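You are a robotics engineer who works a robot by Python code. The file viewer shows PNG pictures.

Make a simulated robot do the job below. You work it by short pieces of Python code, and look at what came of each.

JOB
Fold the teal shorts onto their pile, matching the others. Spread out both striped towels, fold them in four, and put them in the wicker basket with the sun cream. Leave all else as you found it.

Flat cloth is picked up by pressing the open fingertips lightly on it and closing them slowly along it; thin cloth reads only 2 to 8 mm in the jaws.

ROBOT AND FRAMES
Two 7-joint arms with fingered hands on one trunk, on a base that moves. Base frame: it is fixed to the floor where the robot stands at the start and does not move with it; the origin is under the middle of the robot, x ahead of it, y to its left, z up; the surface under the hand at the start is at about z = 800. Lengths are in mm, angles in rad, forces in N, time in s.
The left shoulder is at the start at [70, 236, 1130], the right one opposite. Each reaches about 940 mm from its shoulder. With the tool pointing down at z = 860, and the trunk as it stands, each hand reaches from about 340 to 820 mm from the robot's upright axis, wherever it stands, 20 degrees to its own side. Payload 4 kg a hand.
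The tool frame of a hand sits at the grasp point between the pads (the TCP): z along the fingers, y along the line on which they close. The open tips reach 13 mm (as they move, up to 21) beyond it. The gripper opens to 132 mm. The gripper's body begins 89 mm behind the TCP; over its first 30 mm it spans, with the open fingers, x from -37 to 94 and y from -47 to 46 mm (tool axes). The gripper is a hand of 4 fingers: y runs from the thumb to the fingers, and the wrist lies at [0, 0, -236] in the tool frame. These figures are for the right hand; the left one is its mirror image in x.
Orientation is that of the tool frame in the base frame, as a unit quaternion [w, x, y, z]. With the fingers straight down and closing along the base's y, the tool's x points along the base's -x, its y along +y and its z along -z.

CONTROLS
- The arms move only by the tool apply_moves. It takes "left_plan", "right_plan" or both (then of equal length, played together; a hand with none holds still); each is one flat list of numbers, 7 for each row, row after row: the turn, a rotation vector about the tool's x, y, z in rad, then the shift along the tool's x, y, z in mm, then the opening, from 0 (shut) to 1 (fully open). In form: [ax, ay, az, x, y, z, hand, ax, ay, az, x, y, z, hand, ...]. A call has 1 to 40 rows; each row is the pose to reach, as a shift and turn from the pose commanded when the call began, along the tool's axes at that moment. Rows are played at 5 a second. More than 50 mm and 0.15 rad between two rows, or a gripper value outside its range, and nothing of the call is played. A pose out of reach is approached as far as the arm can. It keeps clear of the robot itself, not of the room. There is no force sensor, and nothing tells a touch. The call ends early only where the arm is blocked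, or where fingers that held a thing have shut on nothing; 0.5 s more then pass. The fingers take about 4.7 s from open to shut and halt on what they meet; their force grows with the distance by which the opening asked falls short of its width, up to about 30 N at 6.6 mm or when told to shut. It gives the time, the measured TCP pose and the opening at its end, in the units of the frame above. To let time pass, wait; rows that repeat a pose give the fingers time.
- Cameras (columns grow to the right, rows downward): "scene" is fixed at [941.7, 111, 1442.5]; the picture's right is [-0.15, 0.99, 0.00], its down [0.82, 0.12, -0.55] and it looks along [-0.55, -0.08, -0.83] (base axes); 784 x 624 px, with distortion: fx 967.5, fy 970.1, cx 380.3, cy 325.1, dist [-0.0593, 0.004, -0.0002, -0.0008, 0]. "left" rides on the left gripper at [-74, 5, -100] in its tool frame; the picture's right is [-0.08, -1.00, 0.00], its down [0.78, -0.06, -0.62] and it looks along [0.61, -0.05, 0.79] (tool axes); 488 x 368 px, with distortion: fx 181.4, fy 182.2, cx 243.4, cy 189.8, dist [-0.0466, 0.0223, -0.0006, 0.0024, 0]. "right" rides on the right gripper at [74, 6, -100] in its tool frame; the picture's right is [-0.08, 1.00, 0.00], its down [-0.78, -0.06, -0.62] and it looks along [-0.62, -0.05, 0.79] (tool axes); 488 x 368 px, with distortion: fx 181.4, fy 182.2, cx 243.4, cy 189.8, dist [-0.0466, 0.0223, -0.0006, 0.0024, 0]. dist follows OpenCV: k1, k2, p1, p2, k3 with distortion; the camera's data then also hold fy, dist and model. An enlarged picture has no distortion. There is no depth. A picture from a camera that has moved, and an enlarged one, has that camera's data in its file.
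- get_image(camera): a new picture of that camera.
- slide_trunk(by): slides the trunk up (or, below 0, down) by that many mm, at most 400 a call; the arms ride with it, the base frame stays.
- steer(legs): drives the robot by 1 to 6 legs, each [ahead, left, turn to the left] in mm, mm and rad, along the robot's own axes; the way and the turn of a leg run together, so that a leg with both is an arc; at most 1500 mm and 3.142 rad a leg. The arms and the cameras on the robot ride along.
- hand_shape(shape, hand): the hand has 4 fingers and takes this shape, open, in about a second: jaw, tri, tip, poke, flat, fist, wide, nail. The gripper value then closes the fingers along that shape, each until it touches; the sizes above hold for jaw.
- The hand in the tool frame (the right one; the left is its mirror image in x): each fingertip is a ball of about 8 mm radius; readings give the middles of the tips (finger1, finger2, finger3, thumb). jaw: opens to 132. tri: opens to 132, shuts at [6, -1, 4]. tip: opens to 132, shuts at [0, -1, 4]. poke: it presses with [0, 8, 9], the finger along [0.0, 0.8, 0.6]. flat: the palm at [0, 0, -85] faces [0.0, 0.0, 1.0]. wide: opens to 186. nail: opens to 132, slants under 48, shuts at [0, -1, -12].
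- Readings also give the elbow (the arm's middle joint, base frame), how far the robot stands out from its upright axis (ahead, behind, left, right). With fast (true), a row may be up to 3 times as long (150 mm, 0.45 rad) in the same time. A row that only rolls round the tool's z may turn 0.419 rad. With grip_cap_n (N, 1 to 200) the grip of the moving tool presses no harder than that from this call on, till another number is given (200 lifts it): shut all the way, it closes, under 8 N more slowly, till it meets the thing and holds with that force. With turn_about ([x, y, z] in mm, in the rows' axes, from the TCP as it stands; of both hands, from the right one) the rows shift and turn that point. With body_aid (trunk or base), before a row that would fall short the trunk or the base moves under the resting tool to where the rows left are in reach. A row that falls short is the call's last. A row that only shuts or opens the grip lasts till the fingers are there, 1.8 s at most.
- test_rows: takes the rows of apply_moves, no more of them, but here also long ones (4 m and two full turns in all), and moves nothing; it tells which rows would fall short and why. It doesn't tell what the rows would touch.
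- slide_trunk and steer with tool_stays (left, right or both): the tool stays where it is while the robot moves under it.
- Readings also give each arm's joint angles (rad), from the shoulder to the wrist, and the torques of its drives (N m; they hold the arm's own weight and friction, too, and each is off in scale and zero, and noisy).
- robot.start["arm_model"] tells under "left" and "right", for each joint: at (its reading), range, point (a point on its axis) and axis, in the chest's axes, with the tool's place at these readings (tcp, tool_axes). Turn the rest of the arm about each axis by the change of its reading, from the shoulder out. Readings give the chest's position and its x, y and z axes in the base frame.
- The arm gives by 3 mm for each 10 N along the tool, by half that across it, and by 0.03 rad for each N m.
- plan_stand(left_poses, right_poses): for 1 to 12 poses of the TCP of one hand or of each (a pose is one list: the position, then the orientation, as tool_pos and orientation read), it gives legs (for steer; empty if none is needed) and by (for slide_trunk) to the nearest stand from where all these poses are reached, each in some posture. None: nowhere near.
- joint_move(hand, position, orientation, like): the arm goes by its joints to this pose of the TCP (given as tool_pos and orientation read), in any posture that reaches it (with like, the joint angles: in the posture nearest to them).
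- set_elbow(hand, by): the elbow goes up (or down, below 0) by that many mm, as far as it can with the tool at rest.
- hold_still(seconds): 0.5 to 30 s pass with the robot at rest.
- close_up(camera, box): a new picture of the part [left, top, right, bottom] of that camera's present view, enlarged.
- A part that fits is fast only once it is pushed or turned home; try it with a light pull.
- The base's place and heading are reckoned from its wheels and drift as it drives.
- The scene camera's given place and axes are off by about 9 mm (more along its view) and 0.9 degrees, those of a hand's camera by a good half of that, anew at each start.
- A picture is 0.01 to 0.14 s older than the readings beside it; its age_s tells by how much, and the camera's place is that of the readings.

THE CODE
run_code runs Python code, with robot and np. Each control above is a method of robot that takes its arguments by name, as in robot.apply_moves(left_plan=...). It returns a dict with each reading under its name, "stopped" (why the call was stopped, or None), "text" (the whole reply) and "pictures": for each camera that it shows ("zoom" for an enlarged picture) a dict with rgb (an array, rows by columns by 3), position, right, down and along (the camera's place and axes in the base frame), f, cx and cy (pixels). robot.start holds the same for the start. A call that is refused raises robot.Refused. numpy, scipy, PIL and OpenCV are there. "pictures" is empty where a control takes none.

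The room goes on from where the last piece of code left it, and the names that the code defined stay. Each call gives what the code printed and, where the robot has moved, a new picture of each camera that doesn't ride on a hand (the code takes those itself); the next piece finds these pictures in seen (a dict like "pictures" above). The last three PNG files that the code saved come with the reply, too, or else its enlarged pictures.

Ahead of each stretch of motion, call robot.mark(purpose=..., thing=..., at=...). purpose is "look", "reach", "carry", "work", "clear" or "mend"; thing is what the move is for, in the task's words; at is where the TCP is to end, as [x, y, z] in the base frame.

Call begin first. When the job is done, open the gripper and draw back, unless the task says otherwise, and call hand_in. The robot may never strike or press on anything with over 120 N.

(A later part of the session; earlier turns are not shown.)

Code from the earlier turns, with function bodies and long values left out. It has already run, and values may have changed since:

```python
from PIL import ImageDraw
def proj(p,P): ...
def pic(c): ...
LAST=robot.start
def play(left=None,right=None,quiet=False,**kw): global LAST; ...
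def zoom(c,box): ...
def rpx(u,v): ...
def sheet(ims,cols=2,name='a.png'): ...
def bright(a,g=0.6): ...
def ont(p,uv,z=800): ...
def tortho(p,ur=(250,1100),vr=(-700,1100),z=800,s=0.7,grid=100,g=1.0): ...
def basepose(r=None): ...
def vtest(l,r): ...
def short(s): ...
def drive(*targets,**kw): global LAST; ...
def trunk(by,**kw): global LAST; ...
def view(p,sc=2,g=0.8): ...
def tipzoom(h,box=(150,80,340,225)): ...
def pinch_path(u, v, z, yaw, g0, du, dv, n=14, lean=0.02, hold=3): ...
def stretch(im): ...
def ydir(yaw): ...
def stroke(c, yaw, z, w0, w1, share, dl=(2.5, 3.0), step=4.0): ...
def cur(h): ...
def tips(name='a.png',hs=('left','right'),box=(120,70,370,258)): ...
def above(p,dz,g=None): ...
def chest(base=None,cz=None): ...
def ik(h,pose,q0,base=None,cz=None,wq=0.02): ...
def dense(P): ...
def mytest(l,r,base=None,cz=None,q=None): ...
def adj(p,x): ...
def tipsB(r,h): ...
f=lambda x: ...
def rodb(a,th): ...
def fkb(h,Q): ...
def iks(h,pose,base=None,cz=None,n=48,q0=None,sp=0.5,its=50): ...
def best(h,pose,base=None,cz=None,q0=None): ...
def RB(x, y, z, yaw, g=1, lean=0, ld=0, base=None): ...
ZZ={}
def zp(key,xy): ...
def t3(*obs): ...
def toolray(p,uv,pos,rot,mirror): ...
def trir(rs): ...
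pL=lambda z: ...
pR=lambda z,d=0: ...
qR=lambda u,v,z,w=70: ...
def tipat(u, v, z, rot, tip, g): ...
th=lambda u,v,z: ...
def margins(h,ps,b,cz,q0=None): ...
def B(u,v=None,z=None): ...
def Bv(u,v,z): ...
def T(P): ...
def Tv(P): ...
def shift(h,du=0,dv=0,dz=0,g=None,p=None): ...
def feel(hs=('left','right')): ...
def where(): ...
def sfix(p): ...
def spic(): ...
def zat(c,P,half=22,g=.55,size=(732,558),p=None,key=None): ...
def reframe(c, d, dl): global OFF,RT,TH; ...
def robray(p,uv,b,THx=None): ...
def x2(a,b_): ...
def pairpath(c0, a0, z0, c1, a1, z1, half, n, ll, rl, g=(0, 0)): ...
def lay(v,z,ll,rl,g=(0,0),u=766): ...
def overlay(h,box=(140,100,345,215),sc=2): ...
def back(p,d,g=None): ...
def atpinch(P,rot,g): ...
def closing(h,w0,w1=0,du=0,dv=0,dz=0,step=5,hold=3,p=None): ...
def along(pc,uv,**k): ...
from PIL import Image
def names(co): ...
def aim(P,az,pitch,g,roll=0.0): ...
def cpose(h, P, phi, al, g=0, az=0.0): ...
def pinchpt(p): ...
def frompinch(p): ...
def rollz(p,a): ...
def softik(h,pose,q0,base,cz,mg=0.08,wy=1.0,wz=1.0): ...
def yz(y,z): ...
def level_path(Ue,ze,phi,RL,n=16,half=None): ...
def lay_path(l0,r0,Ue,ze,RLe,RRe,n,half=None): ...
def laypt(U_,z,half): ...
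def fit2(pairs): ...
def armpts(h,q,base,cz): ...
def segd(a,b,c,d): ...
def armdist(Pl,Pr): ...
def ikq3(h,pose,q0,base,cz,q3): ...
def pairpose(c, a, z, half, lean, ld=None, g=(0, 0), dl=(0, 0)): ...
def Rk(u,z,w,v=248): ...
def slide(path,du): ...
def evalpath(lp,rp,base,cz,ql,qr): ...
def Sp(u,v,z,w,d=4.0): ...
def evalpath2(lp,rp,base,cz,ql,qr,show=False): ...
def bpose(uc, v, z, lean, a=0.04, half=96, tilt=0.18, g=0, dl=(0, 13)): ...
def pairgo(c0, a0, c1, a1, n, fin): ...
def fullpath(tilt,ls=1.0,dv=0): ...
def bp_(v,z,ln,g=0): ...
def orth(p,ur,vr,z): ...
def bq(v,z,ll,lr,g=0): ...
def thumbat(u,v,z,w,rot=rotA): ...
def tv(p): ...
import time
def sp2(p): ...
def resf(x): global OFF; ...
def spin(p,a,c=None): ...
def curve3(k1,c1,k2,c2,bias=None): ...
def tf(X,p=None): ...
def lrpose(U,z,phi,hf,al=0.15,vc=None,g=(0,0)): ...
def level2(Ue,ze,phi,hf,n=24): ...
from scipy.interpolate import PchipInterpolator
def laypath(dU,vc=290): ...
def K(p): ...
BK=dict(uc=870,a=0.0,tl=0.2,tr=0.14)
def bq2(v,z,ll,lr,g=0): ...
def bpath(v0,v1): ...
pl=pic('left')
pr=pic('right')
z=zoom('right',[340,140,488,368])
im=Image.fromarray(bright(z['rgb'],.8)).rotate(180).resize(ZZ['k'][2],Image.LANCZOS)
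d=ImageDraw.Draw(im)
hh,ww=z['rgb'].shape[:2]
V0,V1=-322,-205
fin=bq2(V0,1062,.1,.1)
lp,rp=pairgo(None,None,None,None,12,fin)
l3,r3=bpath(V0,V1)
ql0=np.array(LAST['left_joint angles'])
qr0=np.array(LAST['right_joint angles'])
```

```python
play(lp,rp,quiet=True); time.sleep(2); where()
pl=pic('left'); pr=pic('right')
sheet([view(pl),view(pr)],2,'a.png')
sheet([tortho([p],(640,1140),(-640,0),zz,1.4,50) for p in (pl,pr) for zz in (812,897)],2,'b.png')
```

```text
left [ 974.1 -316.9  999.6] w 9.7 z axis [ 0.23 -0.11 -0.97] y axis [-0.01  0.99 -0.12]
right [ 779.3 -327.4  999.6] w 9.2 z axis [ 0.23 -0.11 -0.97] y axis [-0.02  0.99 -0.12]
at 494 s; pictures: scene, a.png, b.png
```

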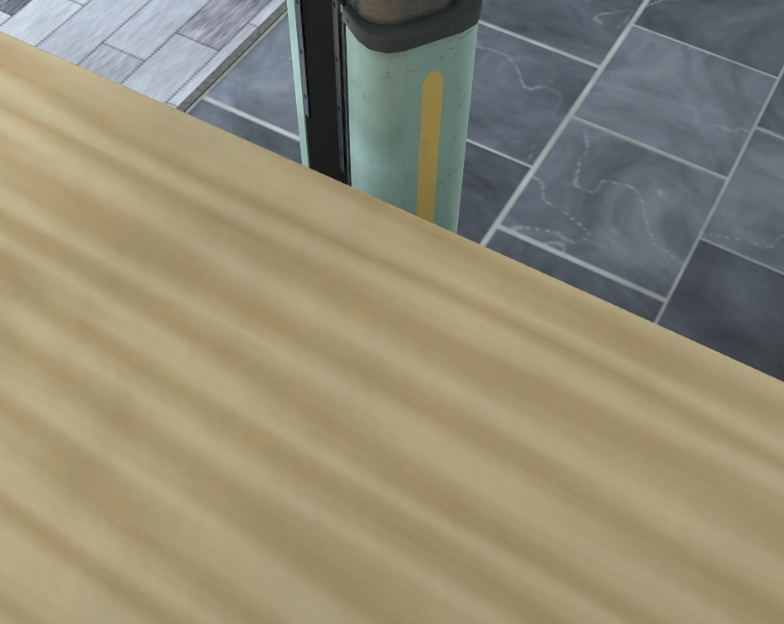

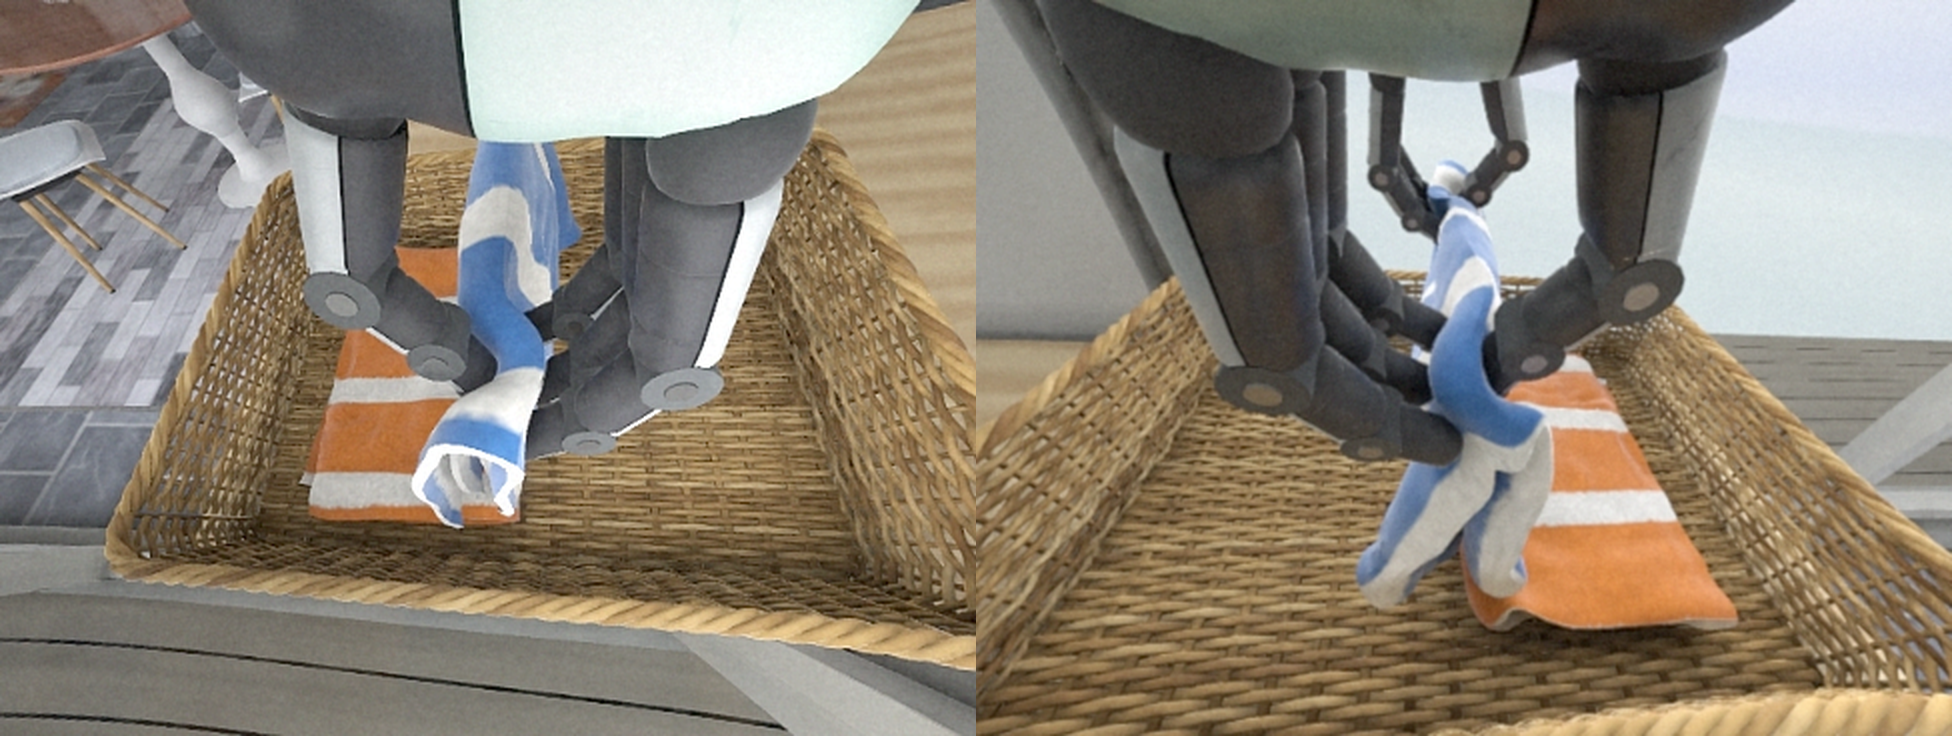

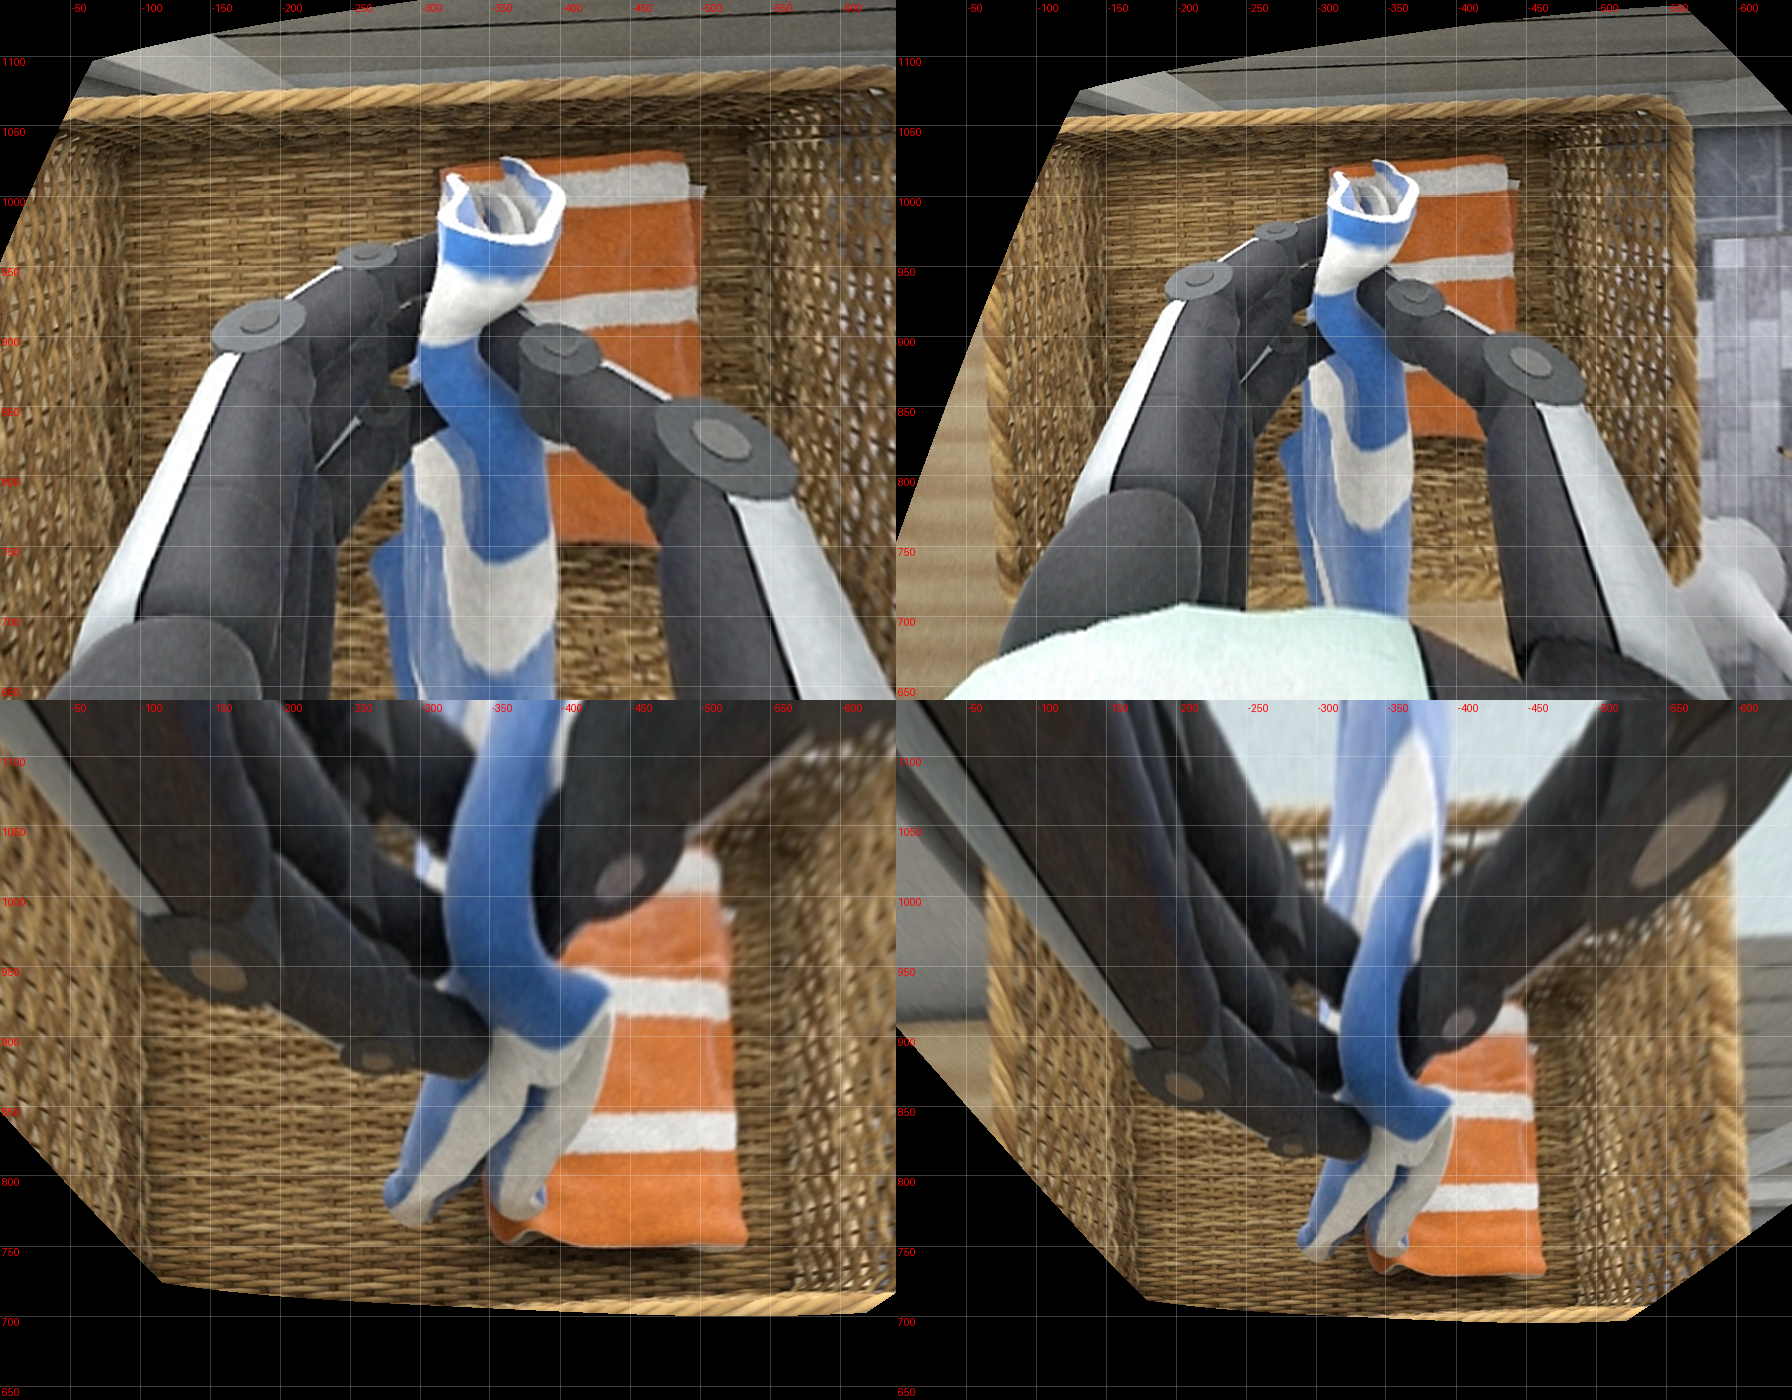

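```python
print('lead corner',t3((pl,rpx(580,236)),(pr,rpx(1360-976,578))))
print('orange near right corner',t3((pl,rpx(396,246)),(pr,rpx(1736-976,620))))
for nm,p,xy in [('near lead',pr,(1380-976,606)),('near trail',pr,(1505-976,598)),('far trail',pl,(460,526)),('far lead',pl,(514,513))]:
    print(nm,[along(p,rpx(*xy),z=z) for z in (850,865,880)])
P=[(-322,1000,.12),(-358,993,.18),(-388,982,.23),(-396,968,.27),(-380,959,.3),(-340,953,.33),(-300,940,.38),(-270,918,.45),(-240,888,.55),(-218,863,.64),(-205,853,.68)]
P=np.array(P,float); sP=np.r_[0,np.cumsum(np.linalg.norm(np.diff(P[:,:2],axis=0),axis=1))]; fP=PchipInterpolator(sP,P)
lp,rp=[],[]; n=24
for i in range(1,n+1):
    t=i/n; v,z,ln=fP(sP[-1]*(0.75*t+0.25*t*t*(3-2*t))); a,b=bq2(v,z,ln,0.12+(ln-0.12)*0.74); lp.append(a); rp.append(b)
ql0=np.array(LAST['left_joint angles']); qr0=np.array(LAST['right_joint angles'])
print(evalpath2(lp,rp,basepose(),LAST['chest position'][2],ql0,qr0),short(vtest(lp,rp)))
for h,p,x in (('right',rp[-1],74),('left',lp[-1],-74)): print(h,'camera',np.round(T(p[0]+p[1].apply([x,6,-100]))))
```

```text
lead corner (array([ 770.1, -275. ,  842.7]), array([6.5, 6.5]))
orange near right corner (array([ 746.3, -487.3,  828.1]), array([23.8, 23.8]))
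near lead [array([ 753.3, -295.4,  850. ]), array([ 748.8, -296.7,  865. ]), array([ 744.3, -297.9,  880. ])]
near trail [array([ 755.6, -364.9,  850. ]), array([ 751. , -361.6,  865. ]), array([ 746.4, -358.3,  880. ])]
far trail [array([1026.1, -351.4,  850. ]), array([1025.8, -348.2,  865. ]), array([1025.5, -345.1,  880. ])]
far lead [array([1014.8, -315.7,  850. ]), array([1015.2, -314.6,  865. ]), array([1015.6, -313.4,  880. ])]
[0.05, 0.0, 126.84, 0.26, 0.95, 455.43] left hand would fall short: row 5, 6, 7 (row 5: joint 3 at its end (1 is at the shoulder); short by 13.0 mm and 0.017 rad
right camera [ 681. -167.  919.]
left camera [1018. -121.  938.]
at 494 s; pictures: scene
```

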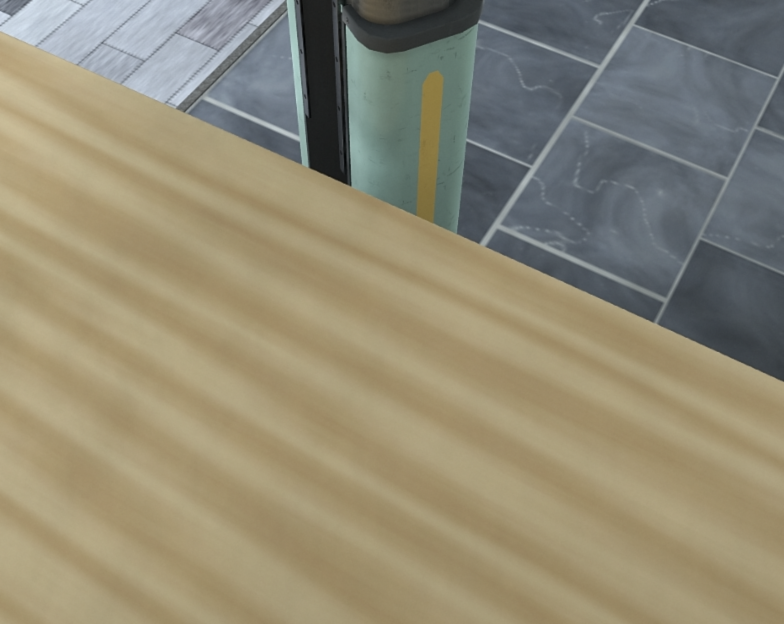

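```python
P=[(-322,1000,.12),(-352,995,.25),(-380,984,.36),(-387,971,.41),(-372,962,.42),(-338,955,.42),(-300,942,.44),(-270,920,.49),(-240,890,.57),(-218,865,.64),(-205,854,.68)]
P=np.array(P,float); sP=np.r_[0,np.cumsum(np.linalg.norm(np.diff(P[:,:2],axis=0),axis=1))]; fP=PchipInterpolator(sP,P)
def bq3(v,z,ln,g=0):
    a,b=bq2(v,z,ln,0.12+(ln-0.12)*0.66,g); return a,above(b,3*np.clip((950-z)/90,0,1))
lp,rp=[],[]; n=24
for i in range(1,n+1):
    t=i/n; v,z,ln=fP(sP[-1]*(0.75*t+0.25*t*t*(3-2*t))); a,b=bq3(v,z,ln); lp.append(a); rp.append(b)
print(evalpath2(lp,rp,basepose(),LAST['chest position'][2],ql0,qr0),short(vtest(lp,rp)))
for h,p,x in (('right',rp[-1],74),('left',lp[-1],-74)): print(h,'camera',np.round(T(p[0]+p[1].apply([x,6,-100]))))
```

```text
[0.0, 0.0, 149.16, 0.6, 1.03, 457.85] OK
right camera [ 681. -170.  925.]
left camera [1018. -121.  939.]
at 494 s; pictures: scene
```

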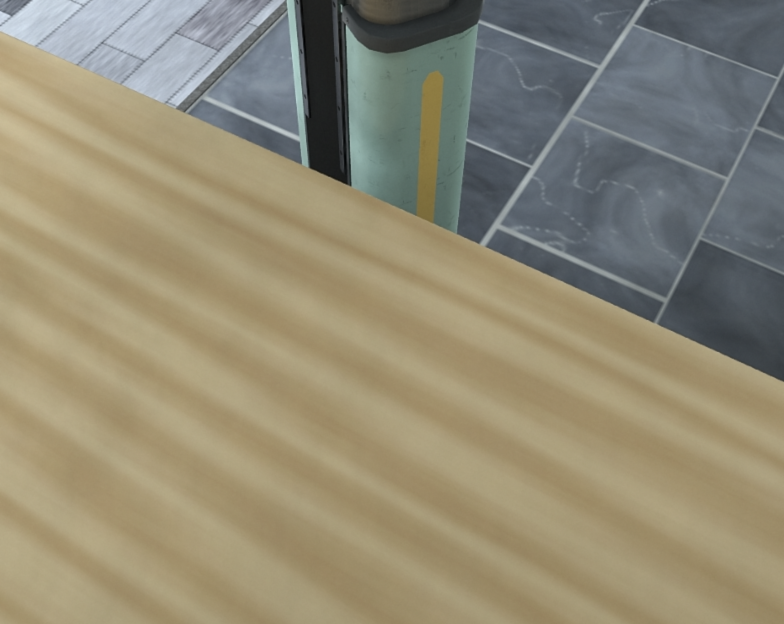

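```python
kk=17
print(np.round(T(rp[kk-1][0])))
play(lp[:kk],rp[:kk],quiet=True); time.sleep(1); where()
pl=pic('left'); pr=pic('right')
sheet([view(pl),view(pr)],2,'a.png')
```

```text
[ 778. -267.  913.]
left [ 972.7 -251.7  911.1] w 9.4 z axis [ 0.24 -0.47 -0.85] y axis [-0.02  0.87 -0.49]
right [ 778.4 -265.7  912.5] w 8.7 z axis [ 0.23 -0.35 -0.91] y axis [-0.02  0.93 -0.37]
at 498 s; pictures: scene, a.png
```

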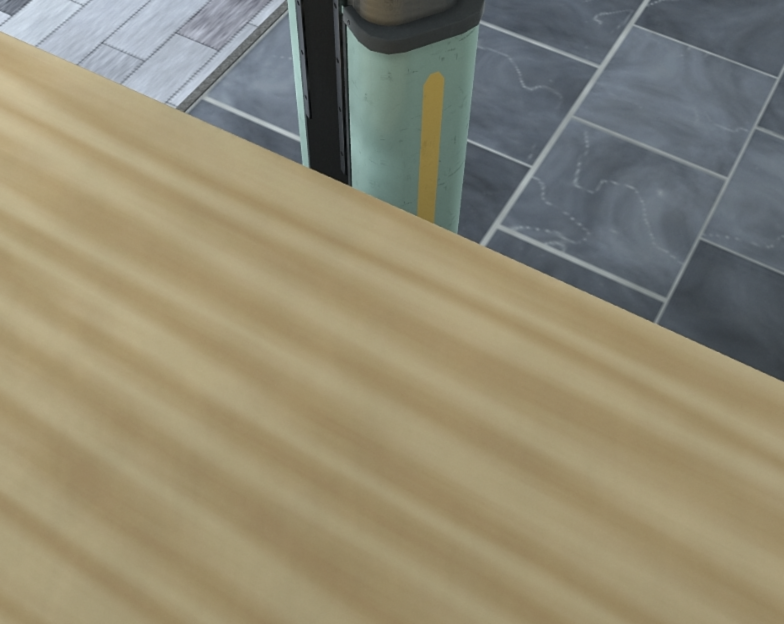

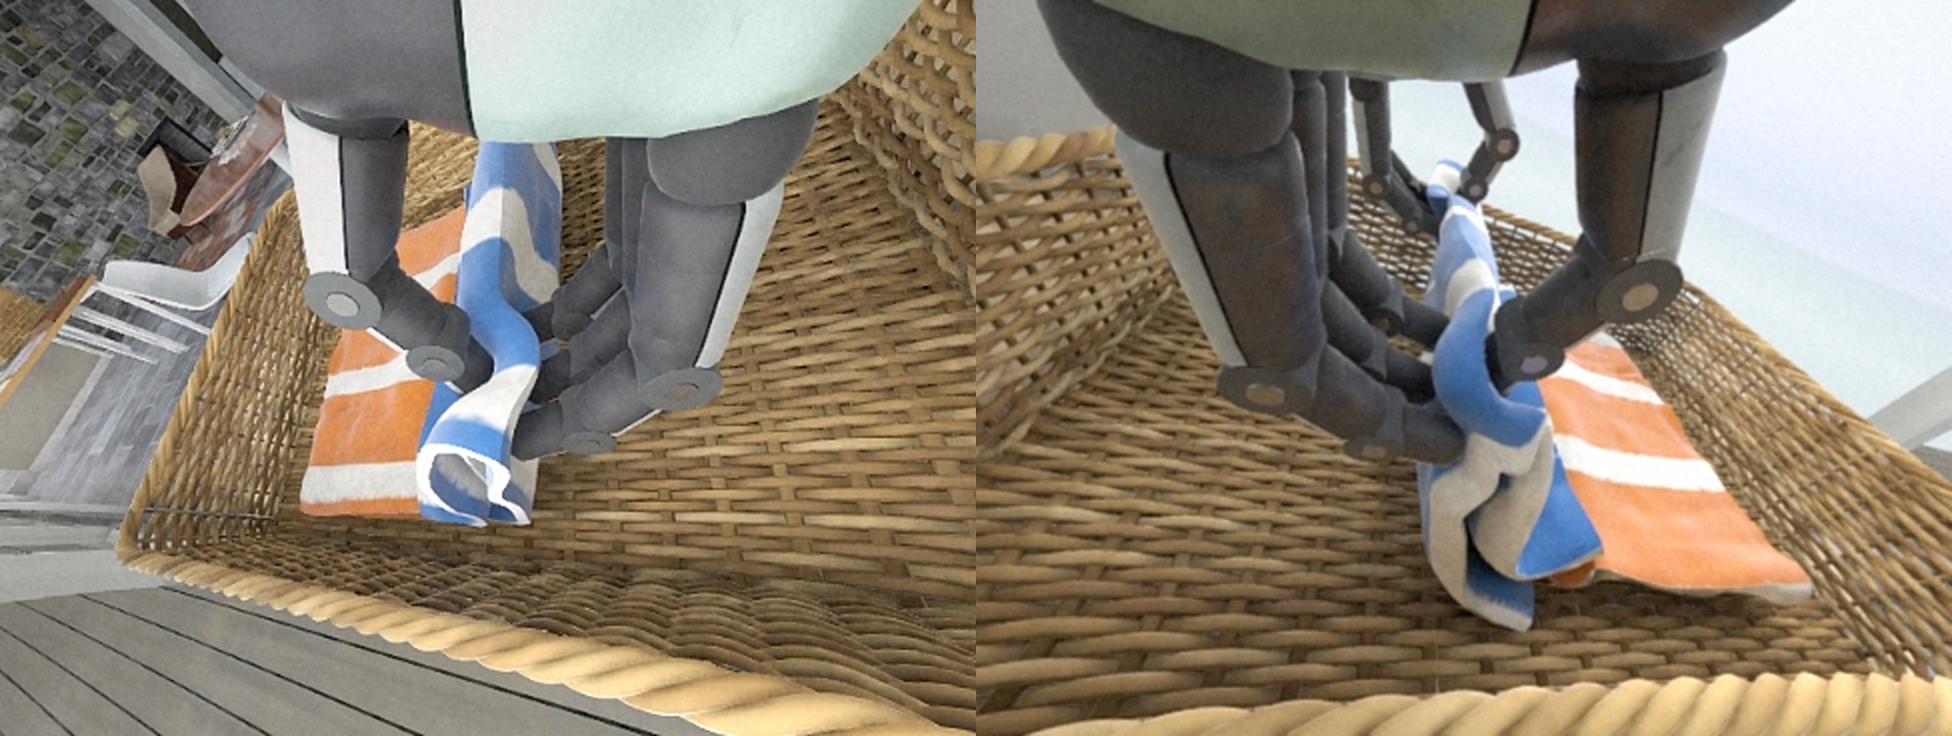

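```python
z1=zoom('left',[205,90,300,162]); z2=zoom('right',[160,40,290,170])
ZZ['a']=(z1,True,(976,736))
sheet([Image.fromarray(bright(z1['rgb'],.9)).rotate(180).resize((976,736),Image.LANCZOS),Image.fromarray(bright(z2['rgb'],.7)).rotate(180).resize((976,736),Image.LANCZOS)],2,'a.png')
print(np.round(T(pl['position'])))
for xy in [(485,524),(528,522),(420,515)]:
    print([along(pl,rpx(*xy),z=z) for z in (810,830,850)])
```

```text
[1019. -191. 1008.]
[array([1021.9, -307.8,  810. ]), array([1021.6, -296. ,  830. ]), array([1021.3, -284.2,  850. ])]
[array([1018.7, -280.7,  810. ]), array([1018.7, -271.6,  830. ]), array([1018.7, -262.6,  850. ])]
[array([1020.8, -357.1,  810. ]), array([1020.7, -340.4,  830. ]), array([1020.5, -323.6,  850. ])]
at 498 s; pictures: a.png
```

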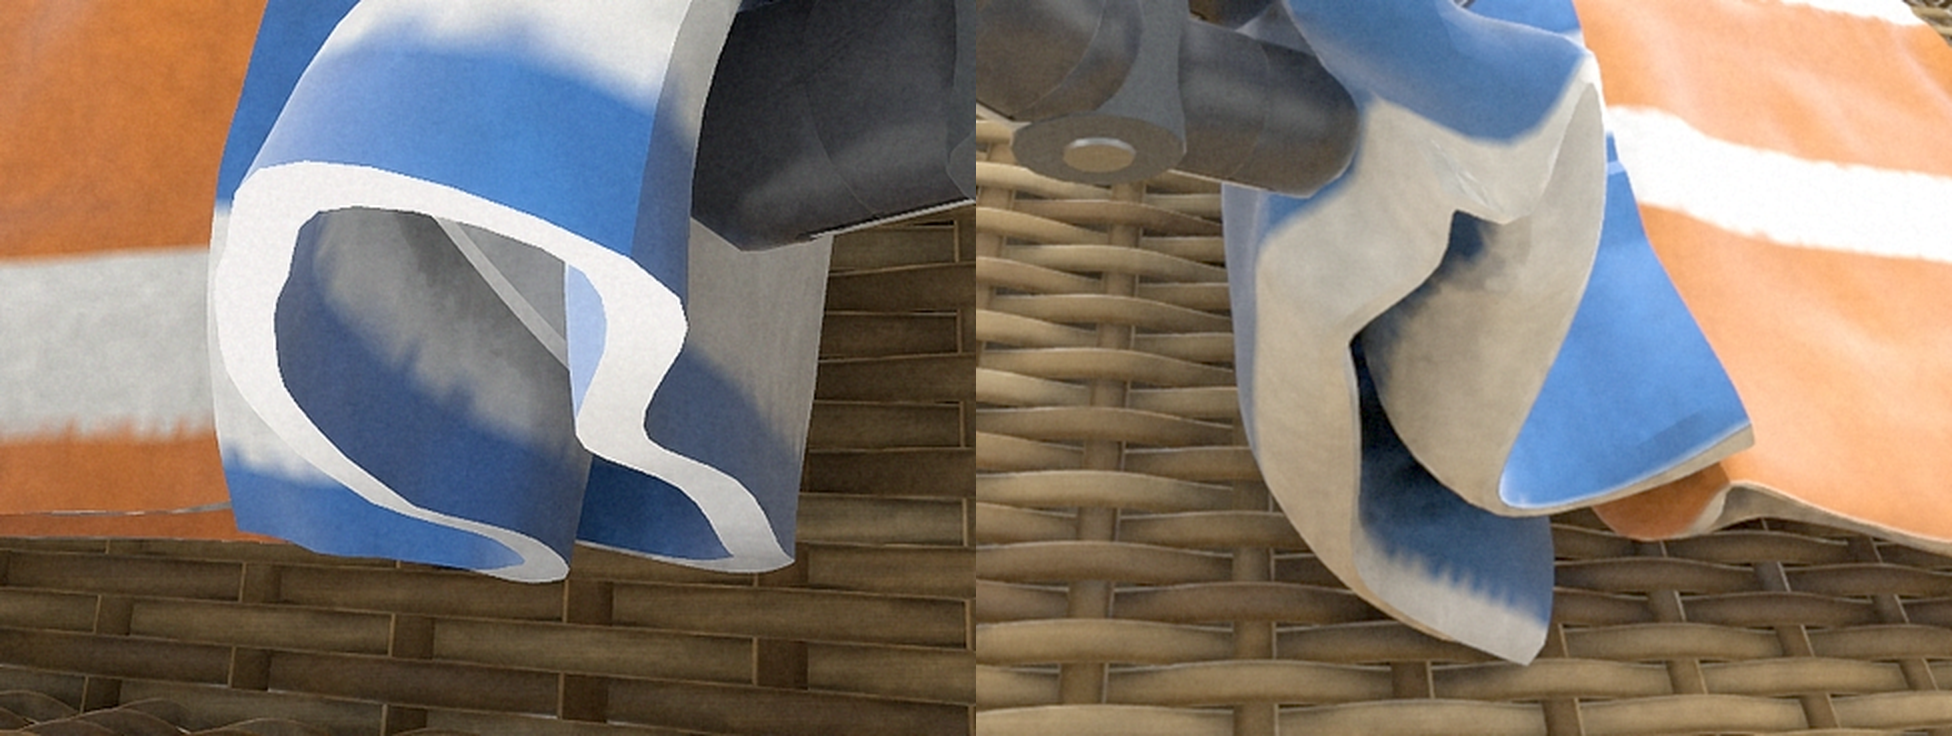

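```python
play(lp[kk:],rp[kk:],quiet=True); time.sleep(1); where(); feel()
pl=pic('left'); pr=pic('right')
sheet([view(pl),view(pr)],2,'a.png')
```

```text
left [ 971.6 -196.2  853.4] w 9.4 z axis [ 0.24 -0.61 -0.75] y axis [-0.01  0.78 -0.63]
right [ 776.9 -209.4  857. ] w 8.7 z axis [ 0.23 -0.46 -0.86] y axis [-0.02  0.88 -0.47]
  left at [ 970.7 -198.6  854. ] err [ 0.9  2.4 -0.6] w 9.4 tips z [4.4 6.2 3.3 2.3] y [ 10.3  16.7   8.8 -10.4] tq56 [1.55, -0.6]
  right at [ 776.7 -211.4  857. ] err [0.2 2.  0. ] w 8.7 tips z [2.9 5.9 2.8 2. ] y [ 8.  16.1  9.8 -8.6] tq56 [-0.9, -0.16]
at 500 s; pictures: scene, a.png
```

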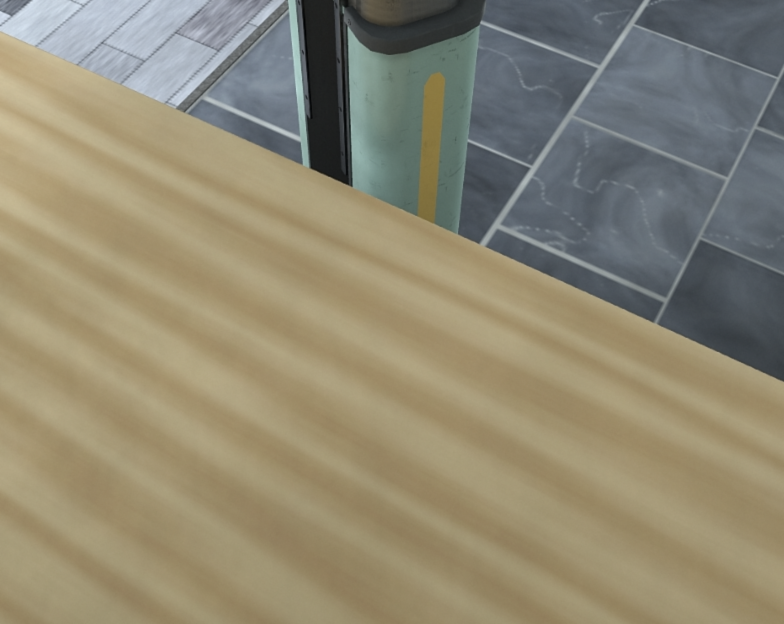

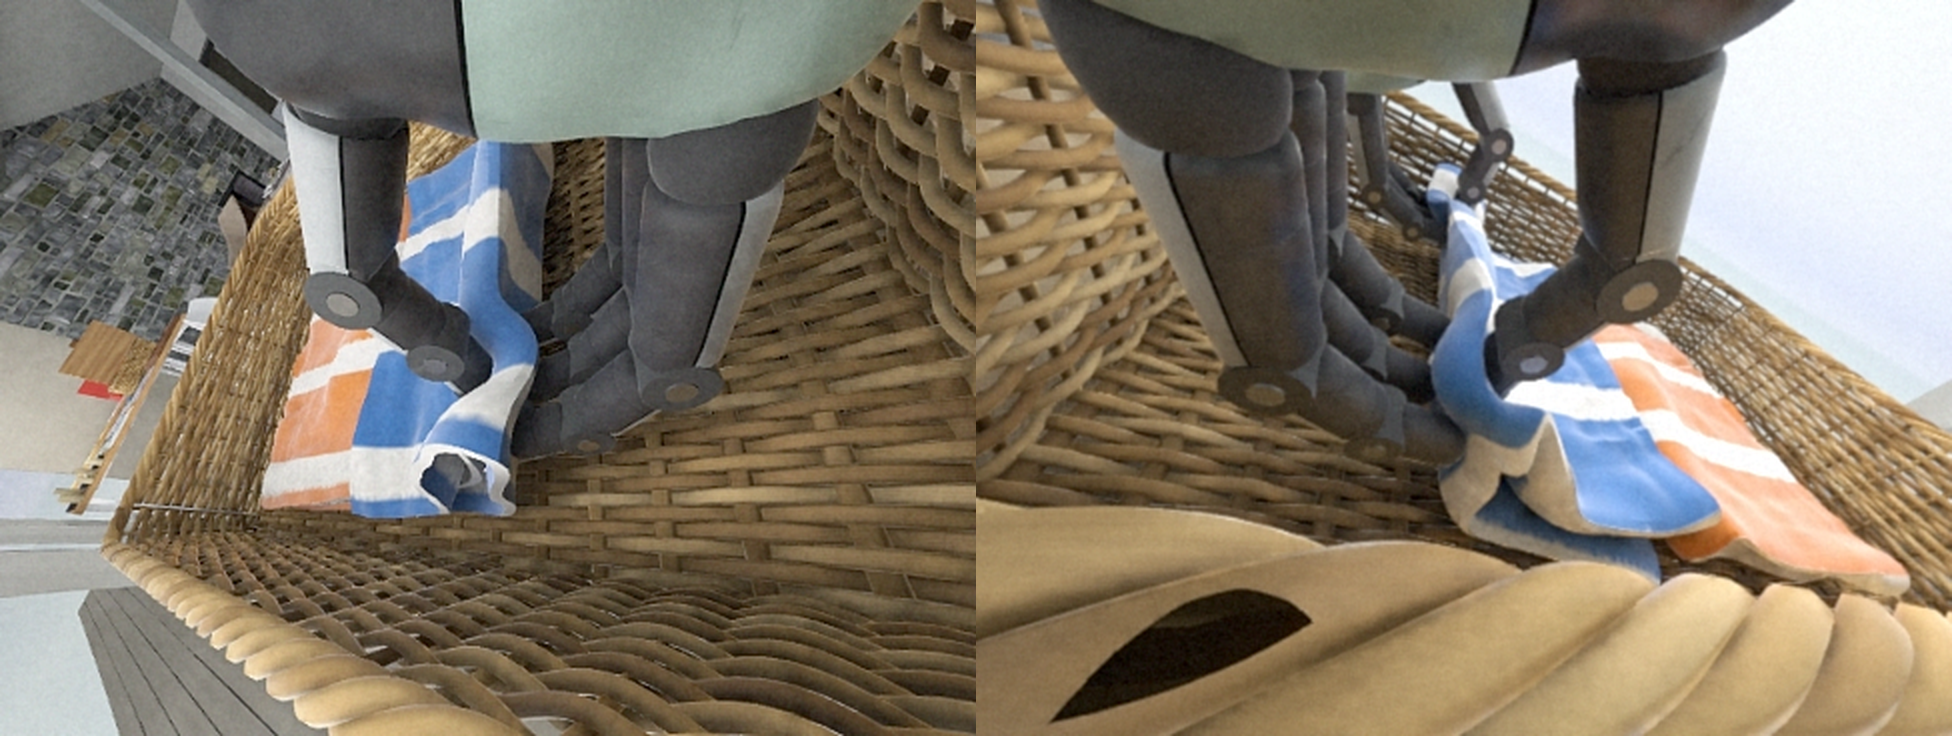

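```python
print([ont(pl,rpx(*xy),808) for xy in [(835,170),(895,265),(965,370)]],[ont(pr,rpx(*xy),808) for xy in [(1180-976,300),(1080-976,400),(985-976,470)]])
Q=[(-205,854,.68,8),(-204,854,.66,15),(-201,853,.62,22),(-196,853,.56,28),(-189,852,.48,33),(-181,852,.39,36),(-173,853,.3,37),(-168,860,.22,37),(-167,880,.16,38),(-170,910,.12,40),(-178,945,.12,44),(-188,985,.12,48)]
l4,r4=[],[]
for v,z,ln,w in Q:
    a,b=bq3(v,z,ln,w/132); l4.append(a); r4.append(b)
for a,b in zip(l4,r4):
    w=a[2]*132; pts=np.array([[x,y,z] for x in (-30,30) for y,z in ((w/2+16,5),(w*.36+52,-33),(w*.2+50,-70),(50,-100),(47,-130))])
    o=[]
    for p in (a,b):
        X=np.array([T(p[0]+p[1].apply(q)) for q in pts]); X=X[X[:,2]<915]; o.append(np.round(X[np.argmax(X[:,1]-(X[:,2]-808)*0.22)]) if len(X) else None)
    print(o,np.round(T(b[0]+b[1].apply([74,6,-100]))))
print(evalpath2(l4,r4,basepose(),LAST['chest position'][2],np.array(LAST['left_joint angles']),np.array(LAST['right_joint angles'])),short(vtest(l4,r4)))
```

```text
[array([[904.4, -91. , 808. ]]), array([[944.6, -88.1, 808. ]]), array([[976.6, -85.8, 808. ]])] [array([[ 820.9, -103. ,  808. ]]), array([[ 763.3, -105.4,  808. ]]), array([[ 739.4, -103.4,  808. ]])]
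[array([975., -94., 904.]), array([ 723., -126.,  913.])] [ 681. -170.  925.]
[array([975., -94., 906.]), array([ 788., -129.,  899.])] [ 681. -170.  926.]
[array([975., -93., 909.]), array([ 788., -126.,  900.])] [ 681. -169.  926.]
[array([975., -92., 915.]), array([ 788., -121.,  903.])] [ 681. -167.  927.]
[array([982., -97., 892.]), array([ 797., -122.,  869.])] [ 681. -164.  928.]
[array([990., -99., 863.]), array([ 796., -113.,  873.])] [ 681. -160.  930.]
[array([990., -92., 871.]), array([ 796., -106.,  878.])] [ 681. -156.  933.]
[array([990., -89., 884.]), array([ 796., -103.,  889.])] [ 681. -156.  941.]
[array([990., -89., 908.]), array([ 796., -102.,  911.])] [ 681. -158.  961.]
[array([ 941., -130.,  894.]), array([ 747., -143.,  895.])] [ 681. -163.  991.]
[None, None] [ 681. -171. 1024.]
[None, None] [ 681. -181. 1064.]
[0.0, 0.0, 172.47, 1.22, 1.03, 457.85] OK
at 500 s; pictures: scene
```

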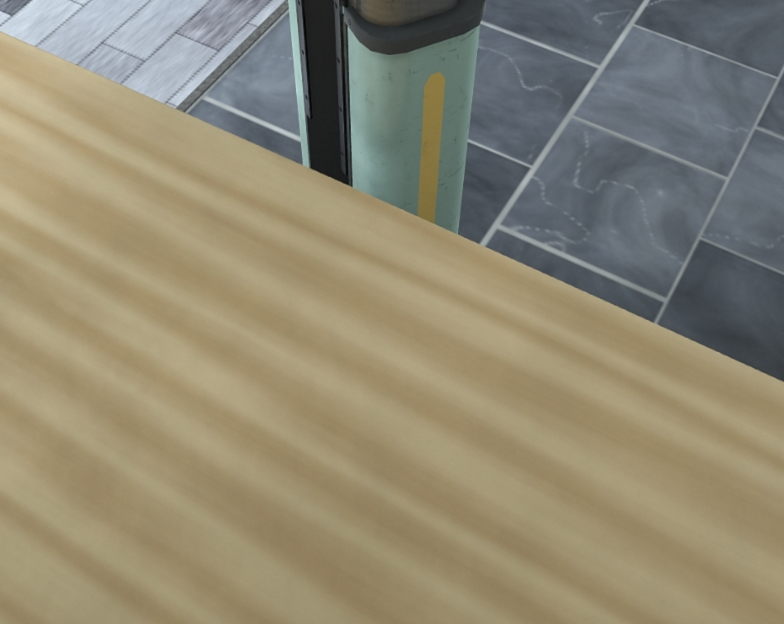

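```python
robot.mark(purpose='clear',thing='blue striped towel',at=[float(x) for x in l4[-1][0]])
play(l4[:8],r4[:8],quiet=True); time.sleep(1); feel()
pl=pic('left'); pr=pic('right')
sheet([view(pl),view(pr)],2,'a.png')
```

```text
left at [ 969.9 -161.6  860. ] err [-0.5 -0.2 -0.2] w 36.0 tips z [4.8 4.5 5.1 4.1] y [ 26.4  26.   27.5 -28. ] tq56 [0.42, -0.4]
  right at [ 776.  -174.4  863. ] err [-1.   0.1 -0.6] w 36.4 tips z [4.9 4.7 5.4 4.2] y [ 25.5  25.7  25.8 -27.7] tq56 [0.05, -0.24]
at 503 s; pictures: scene, a.png
```

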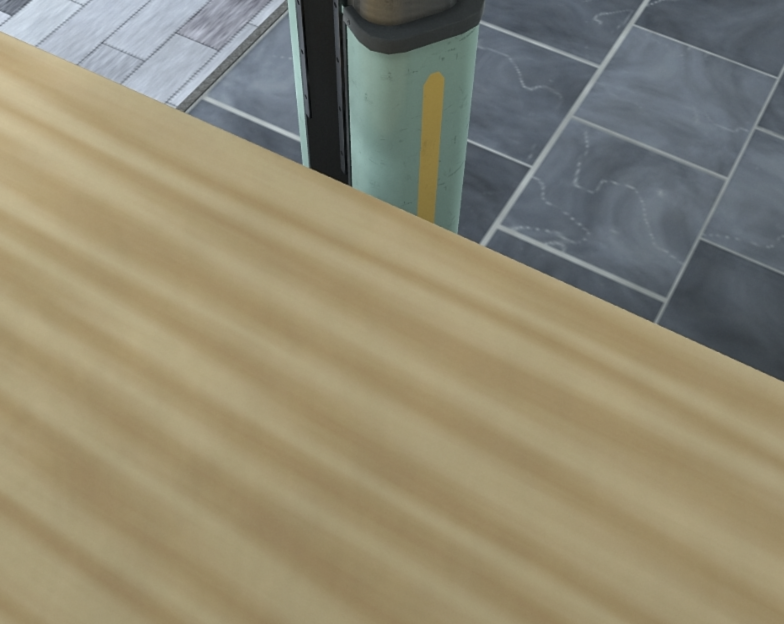

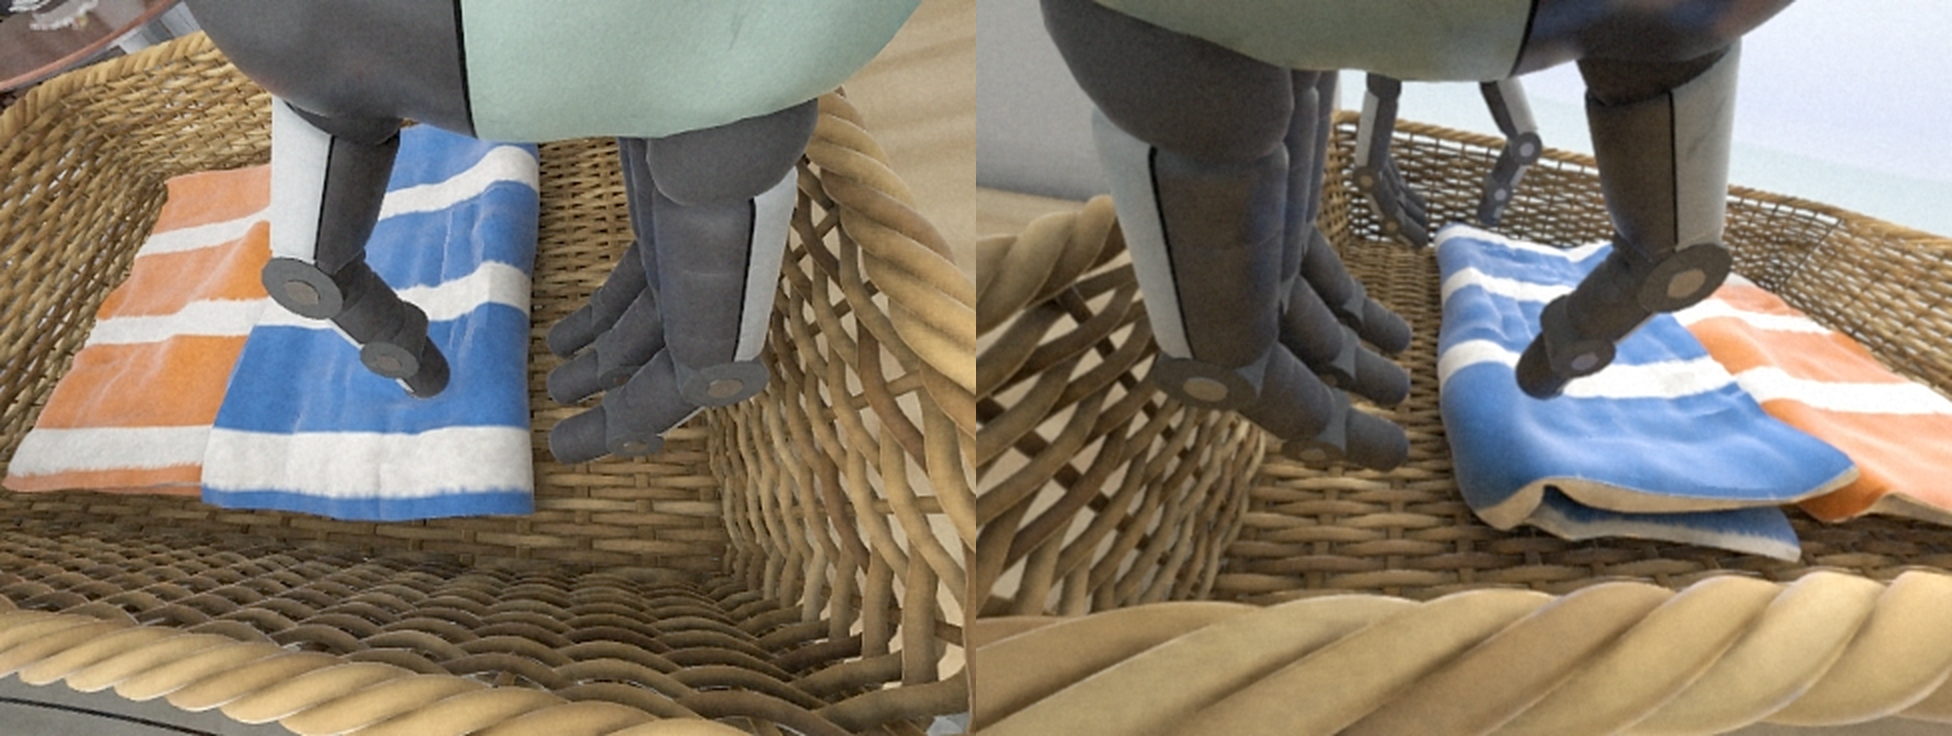

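```python
play(l4[8:],r4[8:],quiet=True); time.sleep(1); where()
pl=pic('left'); pr=pic('right')
sheet([view(pl),view(pr)],2,'a.png')
sheet([tortho([p],(660,1100),(-620,-20),zz,1.6,50) for p in (pl,pr) for zz in (825,)],2,'b.png')
```

```text
left [ 970.8 -179.5  985. ] w 47.3 z axis [ 0.23 -0.12 -0.97] y axis [-0.02  0.99 -0.13]
right [ 776.1 -193.1  984.3] w 47.3 z axis [ 0.23 -0.12 -0.97] y axis [-0.02  0.99 -0.12]
at 505 s; pictures: scene, a.png, b.png
```

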